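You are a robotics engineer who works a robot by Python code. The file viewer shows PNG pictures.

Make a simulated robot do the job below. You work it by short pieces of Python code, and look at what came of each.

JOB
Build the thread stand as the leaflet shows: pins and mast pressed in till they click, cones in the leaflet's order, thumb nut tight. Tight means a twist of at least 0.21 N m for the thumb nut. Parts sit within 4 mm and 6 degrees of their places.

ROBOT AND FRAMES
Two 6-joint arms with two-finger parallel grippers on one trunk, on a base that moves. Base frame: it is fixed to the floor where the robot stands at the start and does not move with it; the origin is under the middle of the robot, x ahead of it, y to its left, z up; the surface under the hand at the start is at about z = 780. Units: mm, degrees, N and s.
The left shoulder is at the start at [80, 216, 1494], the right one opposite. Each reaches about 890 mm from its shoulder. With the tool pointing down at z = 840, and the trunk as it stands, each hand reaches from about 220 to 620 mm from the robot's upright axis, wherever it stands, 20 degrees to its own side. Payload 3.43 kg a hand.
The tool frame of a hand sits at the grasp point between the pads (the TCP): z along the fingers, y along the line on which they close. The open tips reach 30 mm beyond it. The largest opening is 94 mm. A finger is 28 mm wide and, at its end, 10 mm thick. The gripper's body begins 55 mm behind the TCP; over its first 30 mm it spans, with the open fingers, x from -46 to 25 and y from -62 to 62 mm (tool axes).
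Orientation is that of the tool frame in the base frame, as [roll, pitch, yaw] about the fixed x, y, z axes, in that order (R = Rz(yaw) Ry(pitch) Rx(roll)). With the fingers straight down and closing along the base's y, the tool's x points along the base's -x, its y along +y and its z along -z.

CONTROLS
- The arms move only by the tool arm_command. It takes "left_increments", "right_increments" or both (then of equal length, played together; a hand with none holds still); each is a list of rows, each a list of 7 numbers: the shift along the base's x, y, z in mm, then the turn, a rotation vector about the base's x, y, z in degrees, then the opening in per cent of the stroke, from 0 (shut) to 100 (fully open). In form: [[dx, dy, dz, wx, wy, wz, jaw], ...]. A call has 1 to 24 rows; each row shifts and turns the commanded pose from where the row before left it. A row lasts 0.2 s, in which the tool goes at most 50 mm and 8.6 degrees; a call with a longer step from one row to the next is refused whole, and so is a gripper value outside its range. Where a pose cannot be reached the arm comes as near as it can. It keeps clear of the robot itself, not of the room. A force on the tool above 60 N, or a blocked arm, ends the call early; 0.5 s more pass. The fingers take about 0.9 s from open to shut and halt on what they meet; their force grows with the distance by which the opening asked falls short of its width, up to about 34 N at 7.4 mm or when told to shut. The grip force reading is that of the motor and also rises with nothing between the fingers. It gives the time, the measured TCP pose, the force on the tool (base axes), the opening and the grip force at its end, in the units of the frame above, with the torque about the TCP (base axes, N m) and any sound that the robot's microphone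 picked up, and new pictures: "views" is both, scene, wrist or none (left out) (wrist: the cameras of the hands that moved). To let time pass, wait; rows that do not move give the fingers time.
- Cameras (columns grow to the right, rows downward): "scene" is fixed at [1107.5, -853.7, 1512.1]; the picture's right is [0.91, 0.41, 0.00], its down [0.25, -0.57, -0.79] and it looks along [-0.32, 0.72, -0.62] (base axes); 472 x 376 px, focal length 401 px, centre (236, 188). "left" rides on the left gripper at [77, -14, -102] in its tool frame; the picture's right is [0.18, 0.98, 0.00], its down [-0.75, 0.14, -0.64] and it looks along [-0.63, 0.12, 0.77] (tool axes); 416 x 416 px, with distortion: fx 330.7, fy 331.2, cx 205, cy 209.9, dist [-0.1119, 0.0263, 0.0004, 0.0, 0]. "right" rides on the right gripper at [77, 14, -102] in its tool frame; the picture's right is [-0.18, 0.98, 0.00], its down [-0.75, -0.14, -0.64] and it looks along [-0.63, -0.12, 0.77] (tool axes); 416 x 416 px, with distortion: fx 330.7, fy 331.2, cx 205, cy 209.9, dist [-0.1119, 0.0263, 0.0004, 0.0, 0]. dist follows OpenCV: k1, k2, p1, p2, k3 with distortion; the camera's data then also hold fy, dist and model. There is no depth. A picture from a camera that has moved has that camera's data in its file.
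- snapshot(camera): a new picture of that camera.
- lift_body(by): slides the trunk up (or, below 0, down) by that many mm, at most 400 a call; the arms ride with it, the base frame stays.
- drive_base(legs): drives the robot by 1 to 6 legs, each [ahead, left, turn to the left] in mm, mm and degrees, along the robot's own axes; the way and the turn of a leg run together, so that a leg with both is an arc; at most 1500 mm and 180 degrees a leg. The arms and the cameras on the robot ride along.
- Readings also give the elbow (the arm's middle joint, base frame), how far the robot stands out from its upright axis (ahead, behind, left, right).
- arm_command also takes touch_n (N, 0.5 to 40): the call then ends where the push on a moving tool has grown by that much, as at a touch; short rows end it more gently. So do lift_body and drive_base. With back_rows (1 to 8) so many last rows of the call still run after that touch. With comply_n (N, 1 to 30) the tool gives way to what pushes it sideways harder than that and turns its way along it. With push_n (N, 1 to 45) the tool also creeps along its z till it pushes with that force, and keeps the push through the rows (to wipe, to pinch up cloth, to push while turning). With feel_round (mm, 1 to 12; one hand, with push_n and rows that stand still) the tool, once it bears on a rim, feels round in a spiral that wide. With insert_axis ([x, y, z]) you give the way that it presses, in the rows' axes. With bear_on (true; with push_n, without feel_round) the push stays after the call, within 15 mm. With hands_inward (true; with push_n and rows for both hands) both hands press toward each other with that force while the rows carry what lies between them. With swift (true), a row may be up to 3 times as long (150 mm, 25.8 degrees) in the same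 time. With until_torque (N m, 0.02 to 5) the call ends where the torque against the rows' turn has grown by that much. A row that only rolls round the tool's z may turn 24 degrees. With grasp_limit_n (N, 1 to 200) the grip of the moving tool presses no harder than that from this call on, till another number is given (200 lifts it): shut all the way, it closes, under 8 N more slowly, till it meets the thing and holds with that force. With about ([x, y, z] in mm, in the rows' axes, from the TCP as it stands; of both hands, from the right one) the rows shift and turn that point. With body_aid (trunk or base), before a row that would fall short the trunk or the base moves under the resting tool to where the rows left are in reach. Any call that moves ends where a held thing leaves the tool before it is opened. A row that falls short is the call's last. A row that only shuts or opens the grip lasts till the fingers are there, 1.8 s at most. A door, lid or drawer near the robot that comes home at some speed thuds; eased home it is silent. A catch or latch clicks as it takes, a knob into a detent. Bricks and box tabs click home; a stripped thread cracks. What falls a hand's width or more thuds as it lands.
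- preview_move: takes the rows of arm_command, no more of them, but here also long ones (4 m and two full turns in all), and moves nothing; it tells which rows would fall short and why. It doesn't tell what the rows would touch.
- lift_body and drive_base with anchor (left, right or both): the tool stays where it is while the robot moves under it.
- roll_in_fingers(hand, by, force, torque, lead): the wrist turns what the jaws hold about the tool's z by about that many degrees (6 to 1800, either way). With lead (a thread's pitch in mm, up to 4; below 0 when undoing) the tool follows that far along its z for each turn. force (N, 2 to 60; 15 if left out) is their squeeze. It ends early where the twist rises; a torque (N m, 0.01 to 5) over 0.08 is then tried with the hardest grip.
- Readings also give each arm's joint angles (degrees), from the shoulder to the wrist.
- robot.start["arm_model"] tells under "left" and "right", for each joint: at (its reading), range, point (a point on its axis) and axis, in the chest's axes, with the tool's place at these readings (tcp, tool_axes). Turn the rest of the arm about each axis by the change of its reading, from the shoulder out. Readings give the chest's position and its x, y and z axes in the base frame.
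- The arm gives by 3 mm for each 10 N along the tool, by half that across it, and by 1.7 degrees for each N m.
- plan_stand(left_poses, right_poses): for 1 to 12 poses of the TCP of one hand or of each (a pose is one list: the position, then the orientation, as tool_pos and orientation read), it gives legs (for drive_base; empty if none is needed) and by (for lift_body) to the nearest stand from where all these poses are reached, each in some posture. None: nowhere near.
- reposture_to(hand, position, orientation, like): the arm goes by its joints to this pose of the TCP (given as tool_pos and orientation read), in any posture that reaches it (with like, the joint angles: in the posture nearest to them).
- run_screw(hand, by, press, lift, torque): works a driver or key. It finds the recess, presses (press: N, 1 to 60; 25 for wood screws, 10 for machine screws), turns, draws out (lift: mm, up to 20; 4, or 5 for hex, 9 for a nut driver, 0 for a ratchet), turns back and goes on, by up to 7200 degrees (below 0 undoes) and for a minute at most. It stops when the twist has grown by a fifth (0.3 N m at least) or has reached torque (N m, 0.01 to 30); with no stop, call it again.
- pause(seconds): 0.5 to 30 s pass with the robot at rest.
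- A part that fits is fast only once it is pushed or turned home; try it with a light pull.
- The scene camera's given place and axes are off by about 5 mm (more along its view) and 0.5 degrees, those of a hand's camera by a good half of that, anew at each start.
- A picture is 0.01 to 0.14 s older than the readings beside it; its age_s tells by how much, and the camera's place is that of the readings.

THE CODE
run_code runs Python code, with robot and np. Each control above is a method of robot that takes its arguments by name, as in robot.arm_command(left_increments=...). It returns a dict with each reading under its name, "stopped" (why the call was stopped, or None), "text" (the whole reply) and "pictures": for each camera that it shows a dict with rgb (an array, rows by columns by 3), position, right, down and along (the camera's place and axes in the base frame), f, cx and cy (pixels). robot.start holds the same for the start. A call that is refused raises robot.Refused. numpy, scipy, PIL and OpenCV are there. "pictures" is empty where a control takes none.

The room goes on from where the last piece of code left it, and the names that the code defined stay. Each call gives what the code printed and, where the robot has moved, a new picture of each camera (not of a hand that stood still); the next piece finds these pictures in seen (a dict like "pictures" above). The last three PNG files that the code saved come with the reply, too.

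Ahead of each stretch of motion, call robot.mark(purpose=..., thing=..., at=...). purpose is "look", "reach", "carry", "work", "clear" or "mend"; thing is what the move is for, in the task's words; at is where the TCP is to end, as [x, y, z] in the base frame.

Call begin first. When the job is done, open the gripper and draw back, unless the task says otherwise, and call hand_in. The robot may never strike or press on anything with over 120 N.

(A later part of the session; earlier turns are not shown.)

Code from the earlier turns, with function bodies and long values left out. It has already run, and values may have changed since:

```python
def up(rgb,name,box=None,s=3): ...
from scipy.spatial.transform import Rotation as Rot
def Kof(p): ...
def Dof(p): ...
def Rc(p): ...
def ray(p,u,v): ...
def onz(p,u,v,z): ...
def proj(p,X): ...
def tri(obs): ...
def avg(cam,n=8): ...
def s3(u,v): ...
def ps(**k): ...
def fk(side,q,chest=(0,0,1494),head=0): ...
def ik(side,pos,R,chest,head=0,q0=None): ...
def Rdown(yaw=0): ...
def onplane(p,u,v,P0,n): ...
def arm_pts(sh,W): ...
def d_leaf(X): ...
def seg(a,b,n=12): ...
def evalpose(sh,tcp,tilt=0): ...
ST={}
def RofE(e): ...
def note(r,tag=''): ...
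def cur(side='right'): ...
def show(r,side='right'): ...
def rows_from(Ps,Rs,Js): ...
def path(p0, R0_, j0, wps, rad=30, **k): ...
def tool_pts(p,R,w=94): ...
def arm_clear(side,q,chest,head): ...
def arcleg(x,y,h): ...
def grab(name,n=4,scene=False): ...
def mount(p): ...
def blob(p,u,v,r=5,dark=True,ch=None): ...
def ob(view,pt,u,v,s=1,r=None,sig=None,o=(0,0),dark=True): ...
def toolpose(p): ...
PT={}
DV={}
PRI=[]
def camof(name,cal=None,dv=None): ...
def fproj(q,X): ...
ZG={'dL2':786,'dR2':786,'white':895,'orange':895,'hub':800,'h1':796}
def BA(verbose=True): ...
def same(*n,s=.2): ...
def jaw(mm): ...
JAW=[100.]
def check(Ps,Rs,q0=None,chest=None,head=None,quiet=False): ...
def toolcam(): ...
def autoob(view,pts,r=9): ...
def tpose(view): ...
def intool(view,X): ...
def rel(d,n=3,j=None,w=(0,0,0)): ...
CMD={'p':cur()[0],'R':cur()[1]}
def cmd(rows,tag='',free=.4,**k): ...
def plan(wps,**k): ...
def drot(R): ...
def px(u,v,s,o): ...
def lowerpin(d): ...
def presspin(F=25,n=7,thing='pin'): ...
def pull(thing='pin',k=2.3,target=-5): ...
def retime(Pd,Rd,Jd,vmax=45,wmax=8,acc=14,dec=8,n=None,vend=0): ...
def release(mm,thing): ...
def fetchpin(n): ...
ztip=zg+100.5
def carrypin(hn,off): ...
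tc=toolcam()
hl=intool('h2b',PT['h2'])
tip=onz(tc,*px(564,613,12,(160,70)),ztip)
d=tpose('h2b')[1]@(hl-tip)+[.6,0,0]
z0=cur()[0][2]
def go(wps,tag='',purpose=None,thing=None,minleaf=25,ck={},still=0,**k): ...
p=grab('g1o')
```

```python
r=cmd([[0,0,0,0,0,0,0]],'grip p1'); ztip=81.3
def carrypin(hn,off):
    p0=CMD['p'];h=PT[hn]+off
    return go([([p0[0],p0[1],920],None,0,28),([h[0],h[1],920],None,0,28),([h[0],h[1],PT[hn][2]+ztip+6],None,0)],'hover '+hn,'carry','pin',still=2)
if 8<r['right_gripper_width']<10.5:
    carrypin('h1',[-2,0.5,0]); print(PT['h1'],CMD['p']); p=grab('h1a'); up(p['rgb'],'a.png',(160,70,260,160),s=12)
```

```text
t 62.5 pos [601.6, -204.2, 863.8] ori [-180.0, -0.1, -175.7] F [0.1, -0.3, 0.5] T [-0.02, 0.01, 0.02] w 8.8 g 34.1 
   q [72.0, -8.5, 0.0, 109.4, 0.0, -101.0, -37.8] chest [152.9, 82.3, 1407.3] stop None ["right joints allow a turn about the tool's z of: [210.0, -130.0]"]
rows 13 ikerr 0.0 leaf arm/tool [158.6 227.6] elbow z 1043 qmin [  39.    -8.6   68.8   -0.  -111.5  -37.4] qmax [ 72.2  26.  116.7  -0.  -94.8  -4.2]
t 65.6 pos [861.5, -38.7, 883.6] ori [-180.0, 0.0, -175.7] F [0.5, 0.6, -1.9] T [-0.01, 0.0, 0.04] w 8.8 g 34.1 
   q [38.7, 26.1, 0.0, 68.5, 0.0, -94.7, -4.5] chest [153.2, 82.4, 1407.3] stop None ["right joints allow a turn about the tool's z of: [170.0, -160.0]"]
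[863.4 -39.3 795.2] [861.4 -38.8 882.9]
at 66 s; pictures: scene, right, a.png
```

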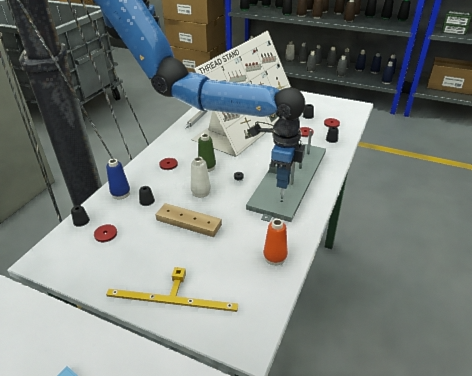

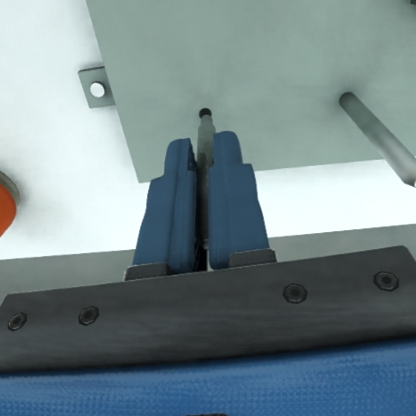

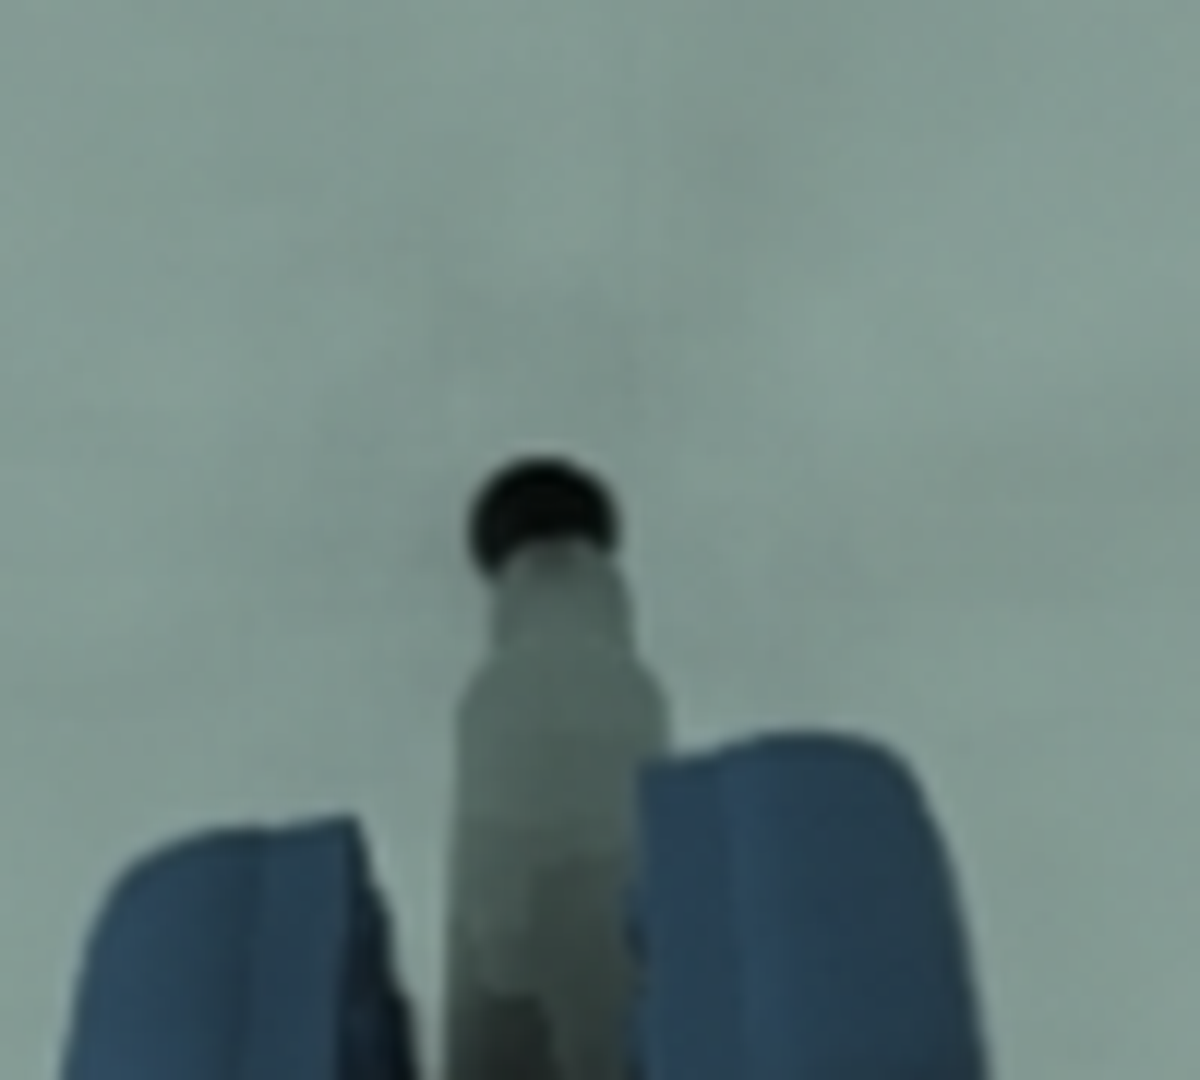

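```python
ob('h1a','h1',545,527,12,o=(160,70),sig=.3);ob('h1a','bc4',138.5,182.5);ob('h1a','lug',97,89.5)
BA(False);tc=toolcam()
hl=intool('h1a',PT['h1']);tip=onz(tc,*px(562,605,12,(160,70)),ztip);print(hl,tip,np.round(DV['h1a'],2))
d=tpose('h1a')[1]@(hl-tip)+[.6,0,0];print(d)
z0=cur()[0][2]
robot.mark(purpose='work',thing='pin into the base',at=[float(x) for x in cur()[0]+d+[0,0,-14]])
r=cmd([[float(d[0]),float(d[1]),-2,0,0,0,0]]+[[0,0,-2.5,0,0,0,0]]*9,'ins',touch_n=5,free=0)
if cur()[0][2]<z0+d[2]-4:
    r=presspin()
    if 'snap' in r['text'] or 'click' in r['text']: print(pull(k=1.7))
```

```text
[-1.7 -1.4 88.4] [-2.8 -0.8 81.3] [ 0.2  0.6 -0.1  0.  -0.  -0. ]
[-0.4 -0.7 -7.1]
t 67.4 pos [860.2, -39.8, 875.5] ori [-180.0, -0.1, -175.7] F [-0.6, -0.2, -0.1] T [0.03, 0.03, -0.01] w 8.8 g 34.1 
   q [38.8, 26.1, 0.0, 67.0, 0.0, -93.2, -4.6] chest [152.8, 82.4, 1407.3] stop stopped in row 6 (right hand): the force on the tool changed by as much as was asked; the commanded pose now lies on the row's line, as far along as the tool got ["right joints allow a turn about the tool's z of: [170.0, -160.0]", "stopped in row 6 (right hand): the force on the tool changed by as much as was asked; the commanded pose now lies on the row's line, as far along as the tool got"]
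at 67 s; pictures: scene, right
```

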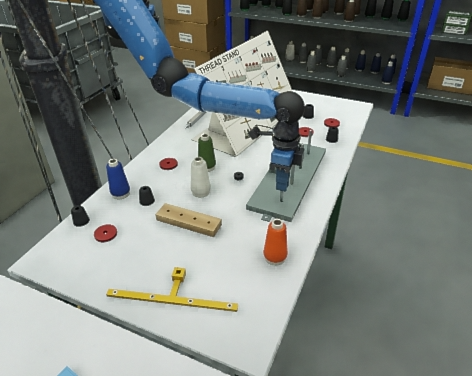

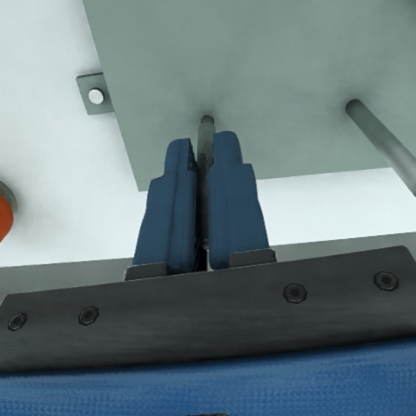

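```python
p=grab('h1b',n=8); up(np.clip(p['rgb'].astype(float)*1.8,0,255),'a.png',(185,100,230,145),s=24)
```

```text
at 67 s; pictures: a.png
```

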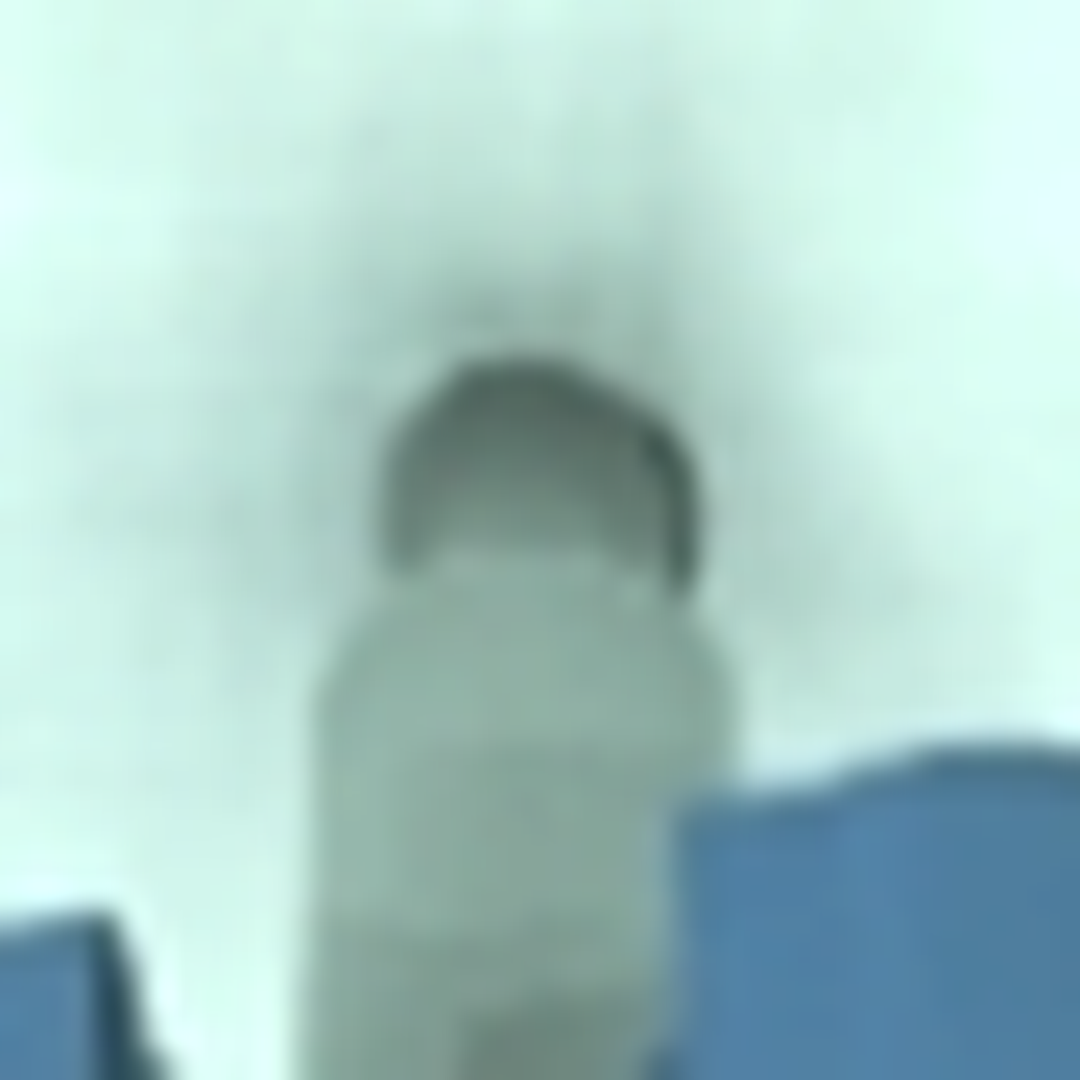

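```python
z0=cur()[0][2]
r=cmd([[.7,.7,0,0,0,0,0]]+[[0,0,-2.2,0,0,0,0]]*8,'ins',touch_n=5,free=0)
if cur()[0][2]<z0-4:
    r=presspin()
    if 'snap' in r['text'] or 'click' in r['text']: print(pull(k=1.7))
```

```text
t 69.4 pos [860.6, -39.6, 864.8] ori [179.9, 0.5, -175.6] F [2.0, -0.8, -1.9] T [0.0, -0.15, 0.03] w 8.8 g 34.6 
   q [38.9, 25.9, 0.0, 65.7, 0.1, -91.1, -4.6] chest [153.5, 82.5, 1407.3] stop stopped in row 8 (right hand): the force on the tool changed by as much as was asked; the commanded pose now lies on the row's line, as far along as the tool got ["right joints allow a turn about the tool's z of: [170.0, -160.0]", "stopped in row 8 (right hand): the force on the tool changed by as much as was asked; the commanded pose now lies on the row's line, as far along as the tool got"]
t 70.9 pos [861.7, -38.5, 859.1] ori [-179.9, 0.6, -175.7] F [-1.6, -1.0, 23.3] T [0.01, 0.15, 0.03] w 8.8 g 34.0 
   q [38.8, 26.7, 0.0, 62.8, 0.0, -89.0, -4.6] chest [148.2, 81.9, 1409.5] stop None ["right joints allow a turn about the tool's z of: [170.0, -160.0]", 'heard: snap']
t 72.2 pos [862.2, -39.5, 860.3] ori [-179.9, 0.6, -175.7] F [4.7, -0.7, -8.5] T [-0.03, -0.33, 0.01] w 8.8 g 34.3 
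   q [38.7, 25.7, 0.0, 65.1, -0.1, -90.1, -4.5] chest [154.4, 80.3, 1409.2] stop None ["right joints allow a turn about the tool's z of: [170.0, -160.0]"]
   pull -8.14 k 1.89 rise 1.2
(-8.14, np.float64(1.1999999999999318))
at 72 s; pictures: scene, right
```

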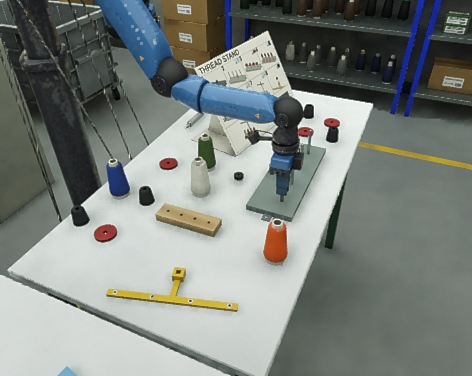

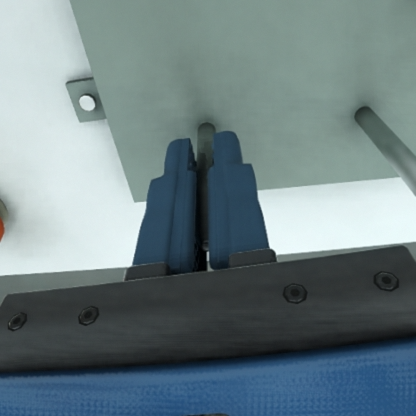

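```python
release(26,'pin')
p0=CMD['p'];g=PT['dR1'];print(g)
r=go([([p0[0],p0[1],925],None,None,20),([g[0],g[1],925],Rdown(0),jaw(74),45),([g[0],g[1],850],None,None)],'over dR1','reach','red disc',still=1)
p=grab('d1a',scene=True); up(p['rgb'],'a.png',(60,0,360,280),s=4)
```

```text
t 73.8 pos [862.1, -39.3, 860.1] ori [-179.7, 1.0, -175.7] F [0.6, -0.2, 0.6] T [0.02, -0.03, -0.04] w 25.7 g 0.1 
   q [38.7, 25.7, 0.0, 64.9, -0.2, -89.6, -4.4] chest [152.3, 81.7, 1409.8] stop None ["right joints allow a turn about the tool's z of: [170.0, -160.0]"]
[ 488.3 -328.1  785.1]
rows 18 ikerr 0.0 leaf arm/tool [161.2 231. ] elbow z 1046 qmin [  39.    -5.3   63.3   -0.  -111.9  -64.5] qmax [103.2  26.6 116.6  -0.  -89.9  -4.4]
t 77.8 pos [487.1, -326.9, 854.3] ori [-180.0, 0.1, -180.0] F [1.3, 0.3, -0.5] T [-0.06, 0.0, 0.0] w 73.9 g 0.1 
   q [103.2, -5.6, 0.0, 104.8, 0.1, -99.1, -64.6] chest [152.1, 81.6, 1409.7] stop None ["right joints allow a turn about the tool's z of: [230.0, -100.0]"]
at 78 s; pictures: scene, right, a.png
```

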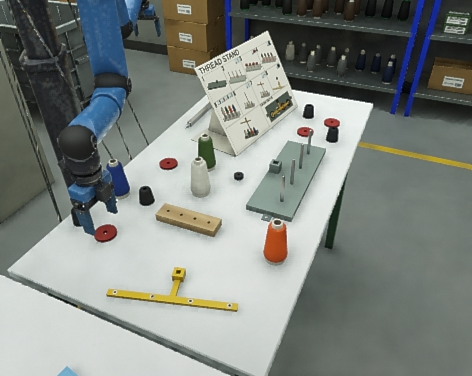

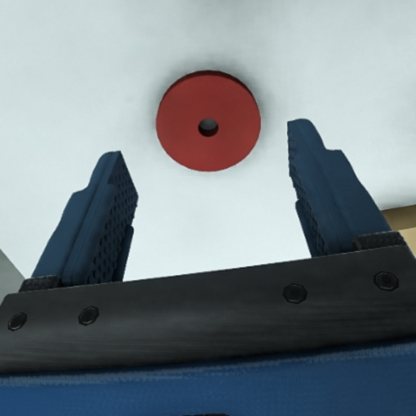

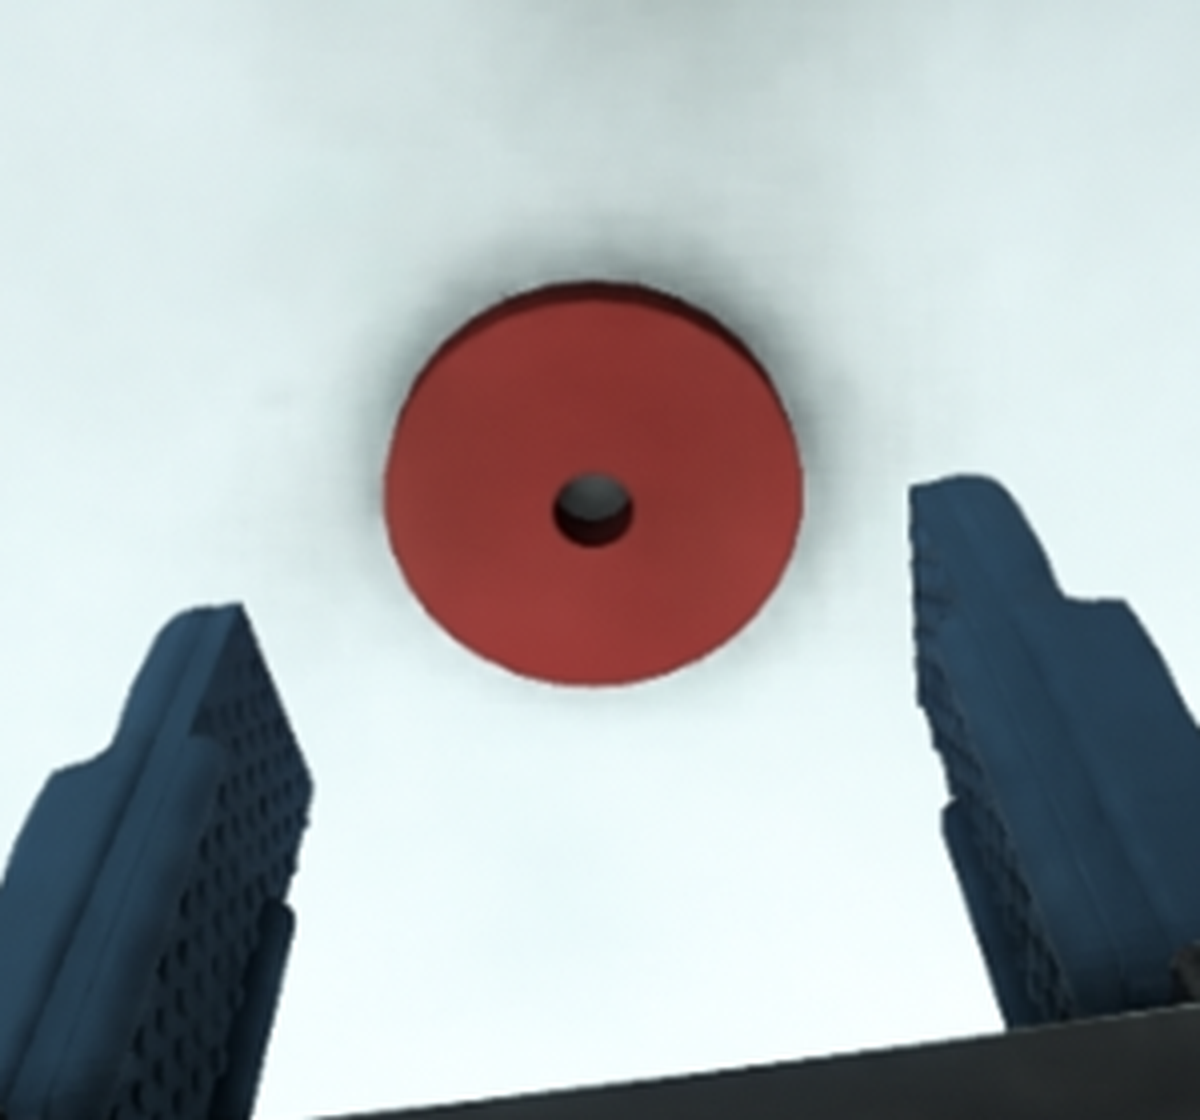

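```python
ob('d1a','dR1',594,509,4,o=(60,0),sig=.3);BA(False);q=camof('d1a');g=PT['dR1'];print(g,np.round(DV['d1a'],2),intool('d1a',g))
zt=g[2]
print('dia',np.linalg.norm(onz(q,*px(385,495,4,(60,0)),zt)-onz(q,*px(803,490,4,(60,0)),zt)),'hole',np.linalg.norm(onz(q,*px(553,510,4,(60,0)),zt)-onz(q,*px(635,510,4,(60,0)),zt)))
a=onz(q,*px(594,547,4,(60,0)),zt);print('thick',zt-onplane(q,*px(594,521,4,(60,0)),a,np.array([1,0,0]))[2])
a=onz(q,*px(594,300,4,(60,0)),zt);print('thick',zt-onplane(q,*px(594,281,4,(60,0)),a,np.array([1,0,0]))[2])
d=g-tpose('d1a')[0];print(d)
robot.mark(purpose='reach',thing='red disc',at=[float(g[0]),float(g[1]),808])
r=cmd(rel([d[0],d[1],816-cur()[0][2]],4,j=jaw(68)),'down',free=0)
r=cmd([[0,0,-1.6,0,0,0,JAW[0]]]*9,'touch table',touch_n=3,free=0)
```

```text
[ 488.5 -327.1  785.5] [-0.2 -0.4 -0.  -0.   0.  -0. ] [-1.4  0.2 68.7]
dia 57.50705955575693 hole 11.352707536170463
thick 8.11716537047971
thick 7.942253775392373
[  1.5   0.2 -68.7]
t 78.8 pos [489.4, -327.5, 814.4] ori [-180.0, 0.1, -180.0] F [-0.1, -0.4, 0.4] T [0.0, 0.01, -0.03] w 68.2 g 0.0 
   q [103.0, -5.4, 0.0, 97.6, 0.1, -92.2, -64.3] chest [152.0, 81.6, 1409.7] stop None ["right joints allow a turn about the tool's z of: [230.0, -100.0]"]
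t 80.4 pos [487.9, -328.6, 809.3] ori [-180.0, 0.2, 179.9] F [-0.6, 1.1, 0.4] T [-0.04, -0.01, -0.02] w 68.2 g 0.0 
   q [102.9, -5.3, 0.0, 96.6, 0.1, -91.3, -64.3] chest [152.0, 81.5, 1409.7] stop stopped in row 6 (right hand): the force on the tool changed by as much as was asked; the commanded pose now lies on the row's line, as far along as the tool got ["right joints allow a turn about the tool's z of: [230.0, -100.0]", "stopped in row 6 (right hand): the force on the tool changed by as much as was asked; the commanded pose now lies on the row's line, as far along as the tool got"]
at 80 s; pictures: scene, right
```

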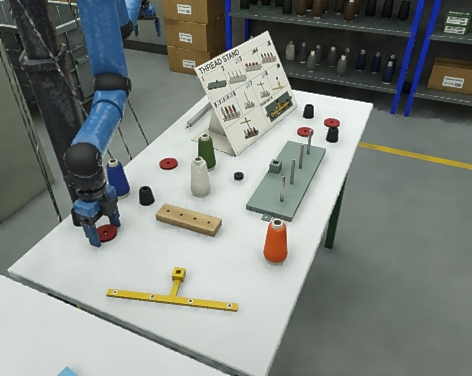

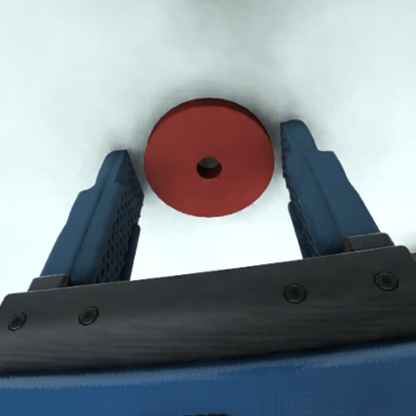

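```python
r=cmd([[0,0,.8,0,0,0,jaw(62)],[0,0,0,0,0,0,jaw(51)]],'grip dR1',free=0)
p=grab('d1g'); up(p['rgb'],'a.png',(60,0,360,280),s=4)
```

```text
t 82.2 pos [488.1, -327.1, 810.8] ori [-180.0, 0.1, 179.9] F [1.0, -0.8, 0.7] T [0.03, 0.02, -0.01] w 56.3 g 20.4 
   q [103.1, -5.3, 0.0, 96.7, 0.1, -91.3, -64.4] chest [152.0, 81.6, 1409.7] stop None ["right joints allow a turn about the tool's z of: [230.0, -100.0]"]
at 82 s; pictures: scene, right, a.png
```

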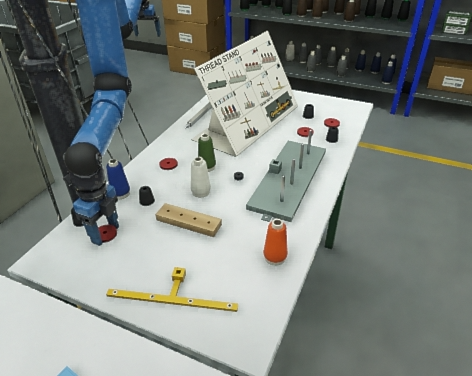

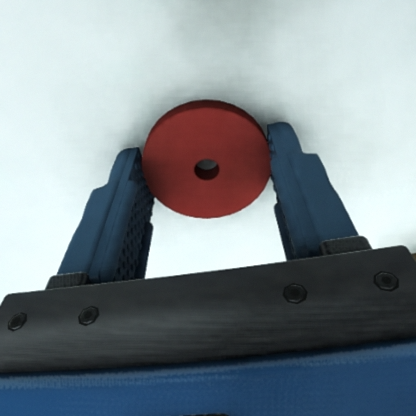

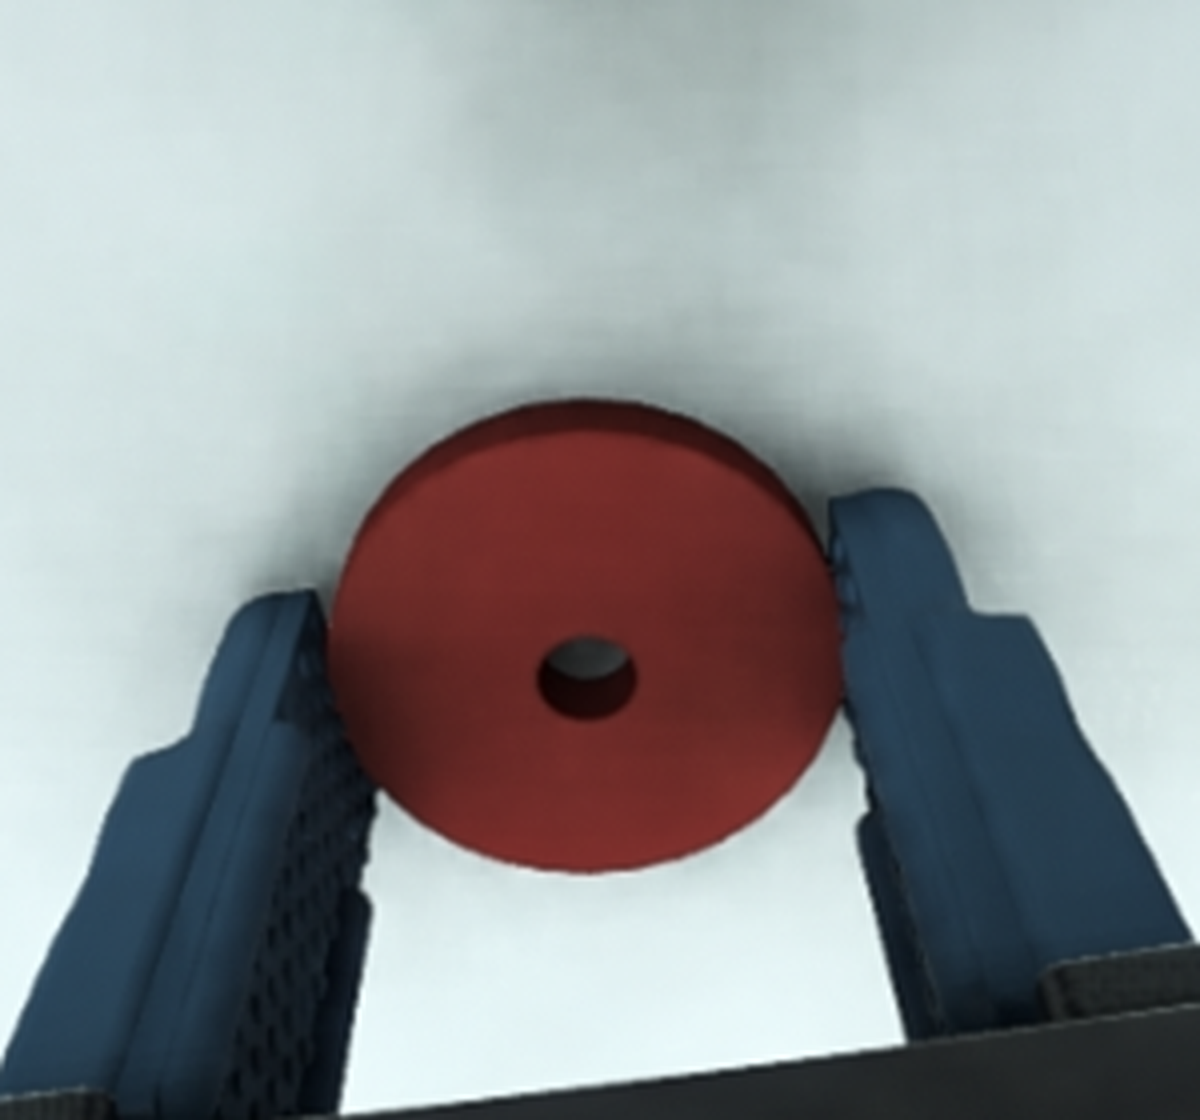

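```python
tc=toolcam(); hold=onz(tc,*px(587,677,4,(60,0)),cur()[0][2]-785.5); print(hold)
def carry_to(hn,hold,zh,zt=935,R=None,thing='red disc',via=None,lift=45,**k):
    R=CMD['R'] if R is None else R; p0=CMD['p'];t=PT[hn]-R@hold; u=(t-p0)[:2]/np.linalg.norm((t-p0)[:2])
    w=[([p0[0],p0[1],p0[2]+lift],None,None,30)]+(via or [([t[0]-u[0]*110,t[1]-u[1]*110,zt],R,None,40)])+[([t[0],t[1],zt],R,None,12),([t[0],t[1],zh],None,None)]
    return go(w,'hover '+hn,'carry',thing,still=2,**k)
r=carry_to('h1',hold,921,R=Rdown(0))
p=grab('d1h',scene=True); up(p['rgb'],'a.png',(0,0,416,290),s=3.5)
```

```text
[-0.8 -0.9 25.3]
rows 16 ikerr 0.0 leaf arm/tool [161.5 244.8] elbow z 1046 qmin [  38.9   -6.2   74.4   -0.  -109.9  -64.6] qmax [103.3  26.5 109.4   0.  -91.2  -0.2]
t 86.0 pos [864.8, -37.0, 919.4] ori [-180.0, 0.1, 179.9] F [-0.8, -0.2, 0.3] T [0.0, -0.02, -0.01] w 56.3 g 20.0 
   q [38.5, 26.7, 0.0, 74.1, 0.0, -100.6, 0.1] chest [152.1, 81.8, 1409.7] stop None ["right joints allow a turn about the tool's z of: [170.0, -170.0]"]
at 86 s; pictures: scene, right, a.png
```

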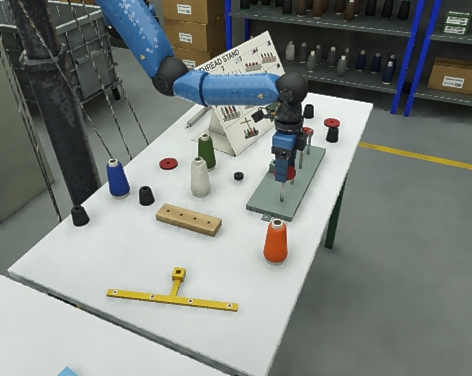

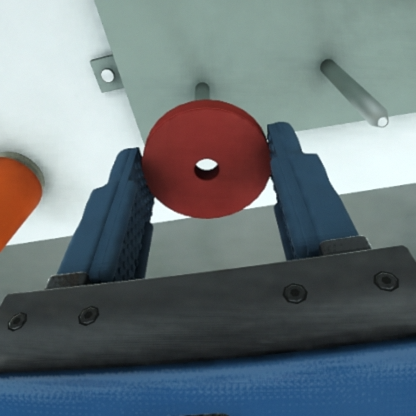

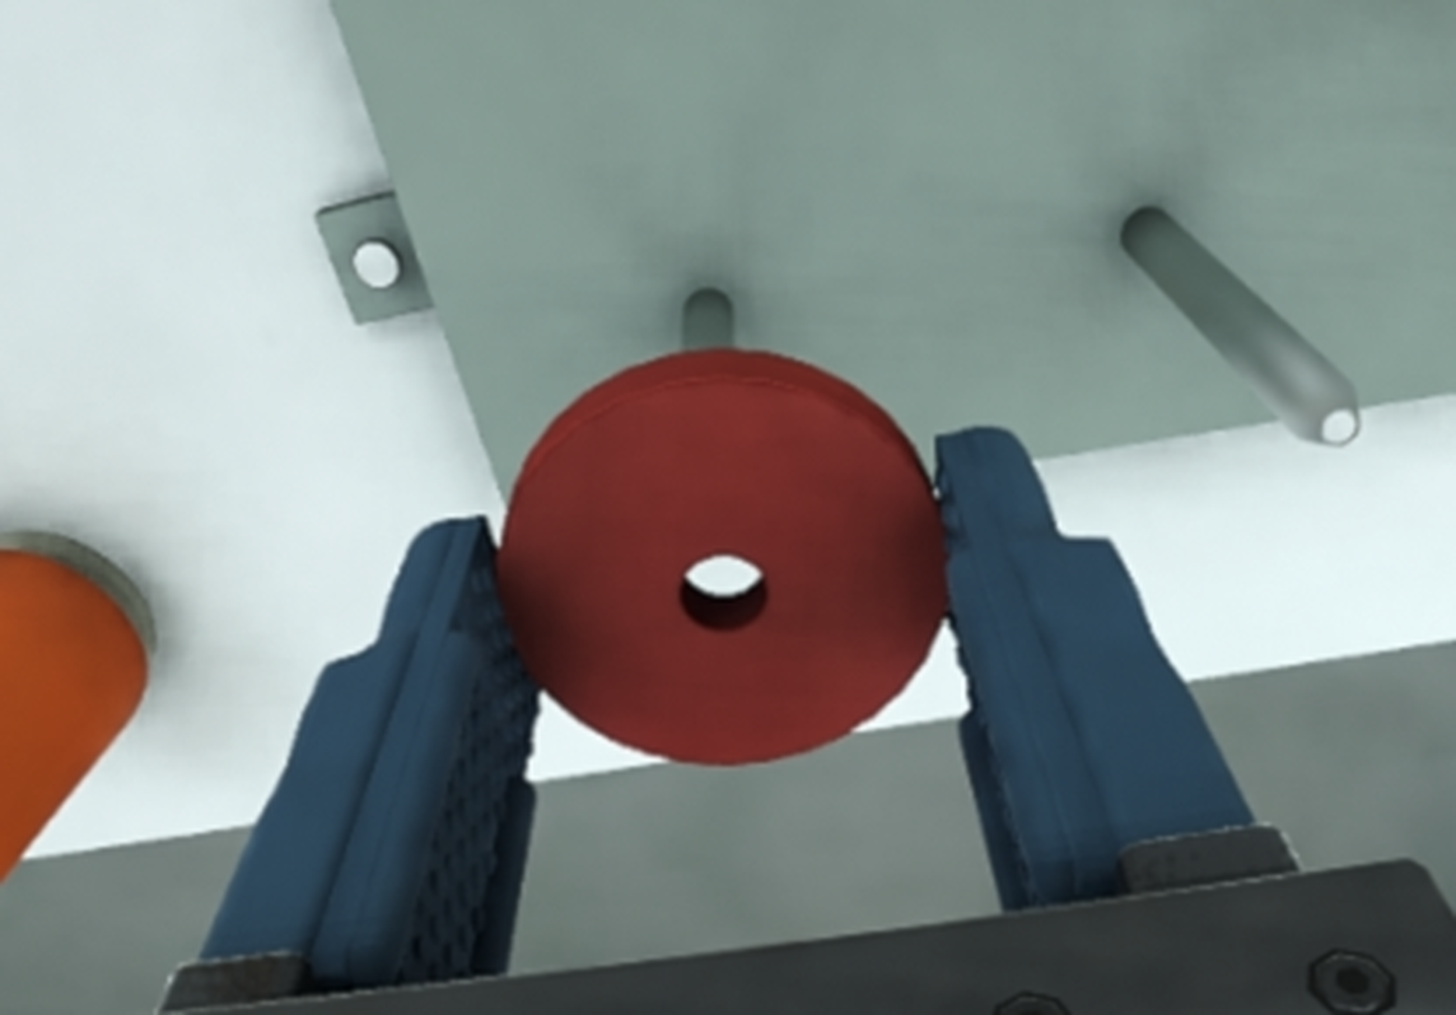

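```python
ob('d1h','h1',708,312,3.5,sig=.5);ob('d1h','h2',1146,232,3.5,sig=.5);ob('d1h','t2',1338,426,3.5,sig=.4);ob('d1h','lug',376,264,3.5)
ob('h3a','t4',404,154.5,sig=.5)
PT['t2']=PT['h2']+[0,0,86.5];PT['t4']=PT['h4']+[0,0,86.5];ZG['t2']=ZG['t4']=882
PRI.append(lambda P:np.r_[(P['t2']-P['h2'])[:2]/.7,(P['t4']-P['h4'])[:2]/.7,(P['t2'][2]-P['t4'][2])/.3])
BA(False);print(PT['t2'],PT['h2'],PT['t4'],PT['h4'],np.round(DV['d1h'],2))
def off_to(view,hn,hold):
    t,Rt=tpose(view); return PT[hn]+[0,0,86.5]-(t+Rt@hold)
d=off_to('d1h','h1',hold);print(d,'cmd-meas',CMD['p']-cur()[0])
robot.mark(purpose='carry',thing='red disc onto its pin',at=[float(PT['h1'][0]),float(PT['h1'][1]),831])
r=cmd([[float(d[0])*.7,float(d[1])*.7,-.5,0,0,0,JAW[0]],[float(d[0])*.3,float(d[1])*.3,-2,0,0,0,JAW[0]]]+[[0,0,-4,0,0,0,JAW[0]]]*6,'thread',touch_n=4,free=0)
```

```text
[862.7  45.2 881.1] [862.7  45.1 795.3] [860.7 215.  881.1] [861.1 214.7 795.3] [-0.2  0.3 -0.3  0.   0.   0. ]
[ -2.   -2.1 -12.1] cmd-meas [-1.3 -1.   1. ]
t 88.0 pos [861.1, -39.1, 893.2] ori [-180.0, 0.1, 179.9] F [0.7, 0.2, 0.3] T [-0.03, 0.02, -0.01] w 56.3 g 20.2 
   q [38.8, 26.0, 0.0, 70.5, 0.0, -96.4, -0.2] chest [152.1, 81.7, 1409.8] stop None ["right joints allow a turn about the tool's z of: [170.0, -170.0]"]
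at 88 s; pictures: scene, right
```

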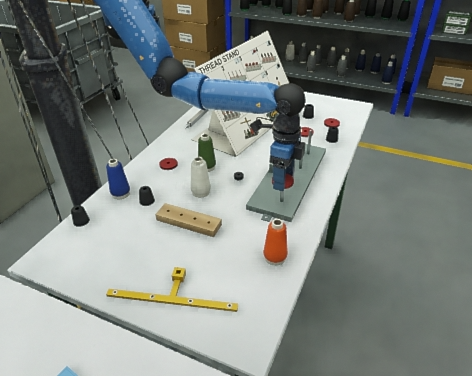

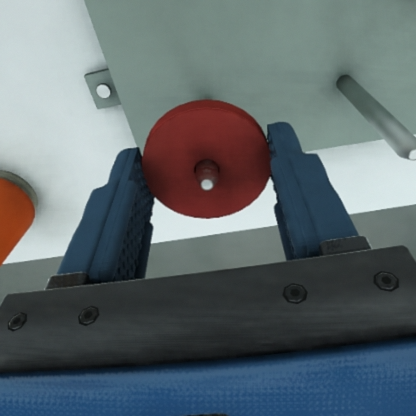

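```python
r=cmd(rel([0,0,830.5-cur()[0][2]],6),'slide',free=0)
if abs(r['right_contact_force'][2])<8:
    release(67,'red disc')
    p0=CMD['p'];g=PT['dR2'];print(g)
    r=go([([p0[0],p0[1],937],None,None,22),([g[0],g[1],937],Rdown(0),jaw(76),30),([g[0],g[1],850],None,None)],'over dR2','reach','red disc',still=1)
    p=grab('d2a',scene=True); up(p['rgb'],'a.png',(60,0,360,280),s=4)
```

```text
t 89.6 pos [861.3, -38.2, 832.1] ori [-180.0, 0.2, 179.8] F [1.8, 0.5, 1.4] T [0.01, -0.07, -0.01] w 56.3 g 20.4 
   q [38.8, 27.3, 0.0, 57.2, 0.0, -84.2, -0.1] chest [152.3, 81.7, 1409.8] stop None ["right joints allow a turn about the tool's z of: [170.0, -170.0]"]
t 90.5 pos [859.3, -37.2, 831.6] ori [-179.9, 0.2, 179.8] F [0.7, 0.0, -0.1] T [-0.03, -0.02, -0.02] w 67.1 g 0.0 
   q [38.7, 27.0, 0.0, 57.5, -0.1, -84.2, 0.0] chest [151.9, 81.8, 1409.7] stop None ["right joints allow a turn about the tool's z of: [170.0, -170.0]"]
[471.2   0.8 785.5]
rows 17 ikerr 0.0 leaf arm/tool [118.4  84.4] elbow z 1046 qmin [  21.6  -37.6   57.4   -0.  -114.1   -0. ] qmax [ 38.8  27.  139.7  -0.  -84.4  17.1]
Traceback (most recent call last):
  File "code46", line 6, in <module>
    r=go([([p0[0],p0[1],937],None,None,22),([g[0],g[1],937],Rdown(0),jaw(76),30),([g[0],g[1],850],None,None)],'over dR2','reach','red disc',still=1)
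  File "code36", line 6, in go
    assert t.startswith('every row is in reach'),t
           ~~~~~~~~~~~~^^^^^^^^^^^^^^^^^^^^^^^^^
AssertionError: right hand would fall short: row 10, 11, 12, 13, 14, 15, 16, 17 (row 10: the arm would meet the robot's body; short by 4.0 mm and 0.0 degrees; no clear posture reaches the last pose from here; it does with the base -100.0 mm ahead and 0.0 to the left; it does with the tool turned by [-15.0, 0.0, 0.0] degrees about the base axes; with body_aid the robot looks for a place from which the rows are in reach)
at 90 s; pictures: scene, right
```

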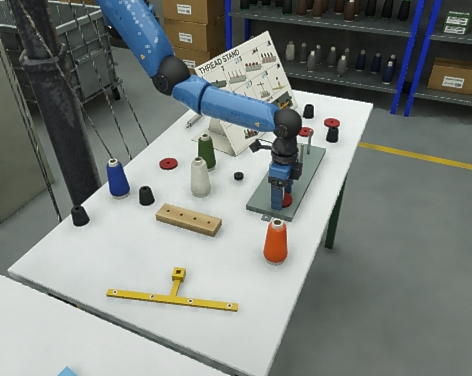

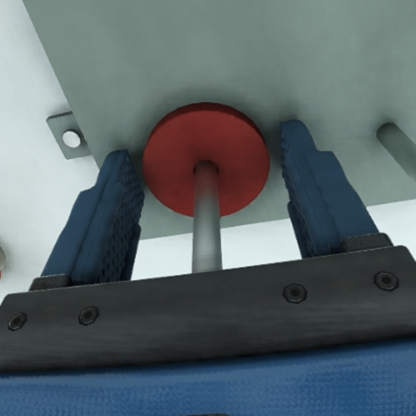

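```python
def standnow(): return (ST['chest position'][0],ST['chest position'][1],ST['robot x, y, heading'][2],ST['chest position'][2])
def to_now(stand,p,R):
    x,y,h,z=stand;x0,y0,h0,z0=standnow();Rz=Rot.from_euler('z',h0-h,degrees=True).as_matrix()
    return Rz@(np.array(p,float)-[x,y,z])+[x0,y0,z0],Rz@R
def shoulder(stand):
    x,y,h,z=stand;return np.array([x,y,z])+Rot.from_euler('z',h,degrees=True).apply([79.6,-215.6,0])
def test(stand,poses,name='',q0=None):
    L=[(CMD['p'],CMD['R'])]+[to_now(stand,p,R) for p,R in poses]
    rows=rows_from([l[0] for l in L],[l[1] for l in L],[JAW[0]]*len(L))
    t=robot.preview_move(right_increments=rows)['text']
    o=check([np.array(p,float) for p,R in poses],[R for p,R in poses],q0=q0,chest=(stand[0],stand[1],stand[3]),head=stand[2],quiet=True)
    print(name,stand,'| ik %.0f leaf %s q1 %.0f q2 %.0f q4 %.0f q7 %.0f|'%(o[:,0].max(),o[:,1:3].min(0),o[-1,4],o[-1,5],o[:,6].min(),o[-1,9]),t[:230])
def col(n,zs,R=None): return [([PT[n][0],PT[n][1],z],Rdown(0) if R is None else R) for z in zs]
for h in (28,25,22):
    st=(152,82,h,1409); test(st,col('dR2',[935,810]),'dR2'); test(st,col('h2',[935,830]),'h2')
for y in (220,240,260):
    st=(150,y,25,1409)
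    test(st,col('kR1',[920,820],Rdown(-30)),'kR1');test(st,col('kR2',[920,820]),'kR2');test(st,col('blue',[935,875],Rdown(-30)),'blue');test(st,col('green',[935,875]),'green');test(st,col('h1',[935,840]),'h1');test(st,col('h4',[1010,900]),'h4')
```

```text
dR2 (152, 82, 28, 1409) | ik 0 leaf [120.   92.6] q1 2 q2 -30 q4 116 q7 26| every row is in reach
h2 (152, 82, 28, 1409) | ik 0 leaf [158.6 172.3] q1 16 q2 38 q4 39 q7 12| every row is in reach
dR2 (152, 82, 25, 1409) | ik 0 leaf [120.   92.6] q1 -2 q2 -28 q4 115 q7 27| every row is in reach
h2 (152, 82, 25, 1409) | ik 0 leaf [165.6 172.3] q1 12 q2 42 q4 31 q7 13| every row is in reach
dR2 (152, 82, 22, 1409) | ik 0 leaf [120.   92.6] q1 -6 q2 -26 q4 113 q7 28| every row is in reach
h2 (152, 82, 22, 1409) | ik 0 leaf [173.1 172.3] q1 9 q2 49 q4 17 q7 13| every row is in reach
kR1 (150, 220, 25, 1409) | ik 0 leaf [187.4 418.3] q1 103 q2 4 q4 88 q7 -48| every row is in reach
kR2 (150, 220, 25, 1409) | ik 0 leaf [159.6 253.2] q1 75 q2 -8 q4 101 q7 -50| every row is in reach
blue (150, 220, 25, 1409) | ik 0 leaf [163.2 278.9] q1 90 q2 -15 q4 117 q7 -35| right hand would fall short: row 2 (row 2: the arm would meet the robot's body; short by 31.0 mm and 0.0 degrees; the last pose is in reach with the trunk moved by -50.0 mm; with body_aid the robot looks for a place from which the
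green (150, 220, 25, 1409) | ik 0 leaf [71.2 31.7] q1 28 q2 -13 q4 115 q7 -3| every row is in reach
h1 (150, 220, 25, 1409) | ik 0 leaf [128.5 220.2] q1 35 q2 39 q4 38 q7 -10| every row is in reach
h4 (150, 220, 25, 1409) | ik 0 leaf [ 74.2 176.5] q1 9 q2 38 q4 51 q7 16| every row is in reach
kR1 (150, 240, 25, 1409) | ik 0 leaf [184.8 418.3] q1 103 q2 7 q4 84 q7 -48| every row is in reach
kR2 (150, 240, 25, 1409) | ik 0 leaf [149.1 253.2] q1 77 q2 -6 q4 99 q7 -52| every row is in reach
blue (150, 240, 25, 1409) | ik 0 leaf [154.3 278.9] q1 92 q2 -12 q4 115 q7 -37| every row is in reach
green (150, 240, 25, 1409) | ik 0 leaf [65.3 31.7] q1 33 q2 -12 q4 115 q7 -8| every row is in reach
h1 (150, 240, 25, 1409) | ik 0 leaf [122.2 220.2] q1 37 q2 40 q4 36 q7 -12| every row is in reach
h4 (150, 240, 25, 1409) | ik 0 leaf [ 65.6 176.5] q1 11 q2 37 q4 53 q7 14| every row is in reach
kR1 (150, 260, 25, 1409) | ik 0 leaf [182.5 418.3] q1 104 q2 11 q4 80 q7 -49| every row is in reach
kR2 (150, 260, 25, 1409) | ik 0 leaf [138.8 253.2] q1 79 q2 -3 q4 96 q7 -54| every row is in reach
blue (150, 260, 25, 1409) | ik 0 leaf [146.3 278.9] q1 94 q2 -9 q4 112 q7 -39| every row is in reach
green (150, 260, 25, 1409) | ik 0 leaf [57.3 31.7] q1 37 q2 -12 q4 114 q7 -12| every row is in reach
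h1 (150, 260, 25, 1409) | ik 0 leaf [117.3 220.2] q1 39 q2 42 q4 32 q7 -14| every row is in reach
h4 (150, 260, 25, 1409) | ik 0 leaf [ 58.6 176.5] q1 13 q2 36 q4 55 q7 12| every row is in reach
at 90 s; pictures: scene
```

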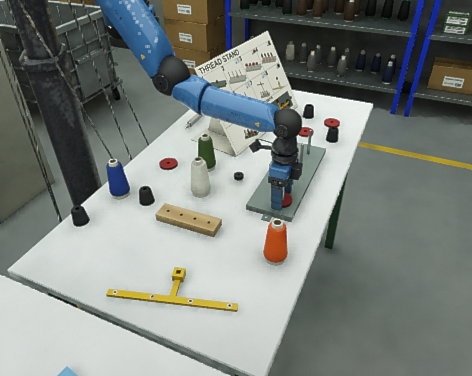

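```python
p0=CMD['p']
r=go([([p0[0],p0[1],937],None,jaw(76))],'up','clear','red disc',dec=14)
def drive(x,y,h,purpose,thing,at=None,anchor=None):
    leg=arcleg(x,y,h); s0=standnow()
    if at is None: at=cur()[0] if anchor else Rot.from_euler('z',h-s0[2],degrees=True).apply(cur()[0]-[s0[0],s0[1],0])+[x,y,0]
    robot.mark(purpose=purpose,thing=thing,at=[float(a) for a in at])
    r=note(robot.drive_base(legs=[leg],**({'anchor':anchor} if anchor else {})),'drive');show(r);print('   stand',r['robot x, y, heading'])
    CMD['p'],CMD['R']=cur();return r
r=drive(151,82,27.5,'reach','red disc',anchor='right')
g=PT['dR2']
r=go([([g[0],g[1],937],Rdown(0),jaw(76),30),([g[0],g[1],850],None,None)],'over dR2','reach','red disc',still=1)
p=grab('d2a',scene=True); up(p['rgb'],'a.png',(60,0,360,280),s=4)
```

```text
rows 6 ikerr 0.0 leaf arm/tool [159.6 212.2] elbow z 1099 qmin [  38.8   25.7   57.4   -0.  -104.    -0. ] qmax [ 38.8  27.   77.8  -0.  -84.4  -0. ]
t 92.2 pos [863.0, -37.4, 938.4] ori [179.8, -0.1, 179.9] F [0.3, -0.5, 0.3] T [-0.02, -0.01, -0.02] w 79.1 g 0.1 
   q [38.8, 26.8, 0.0, 77.1, 0.2, -104.0, -0.1] chest [152.3, 81.7, 1409.7] stop None ["right joints allow a turn about the tool's z of: [170.0, -170.0]"]
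t 94.3 pos [864.2, -35.1, 937.8] ori [179.9, -0.2, 180.0] F [-0.7, -0.1, -0.4] T [0.0, -0.03, 0.0] w 76.3 g 0.1 
   q [23.8, 32.2, 0.0, 68.0, 0.1, -100.4, 3.9] chest [150.5, 79.9, 1410.1] stop None []
   stand [151.9, 83.6, 27.4]
rows 15 ikerr 0.0 leaf arm/tool [118.3  84. ] elbow z 1046 qmin [   0.7  -30.3   67.2   -0.  -114.2    4.2] qmax [ 23.3  32.6 135.7   0.1 -92.5  26.7]
t 97.6 pos [470.3, -1.6, 848.7] ori [-180.0, 0.0, -180.0] F [-0.1, -0.7, -0.2] T [0.0, -0.04, 0.01] w 76.3 g 0.1 
   q [1.8, -30.9, 0.0, 123.2, 0.0, -92.3, 25.8] chest [150.6, 79.9, 1410.1] stop None ["right joints allow a turn about the tool's z of: [140.0, -190.0]"]
at 98 s; pictures: scene, right, left, a.png
```

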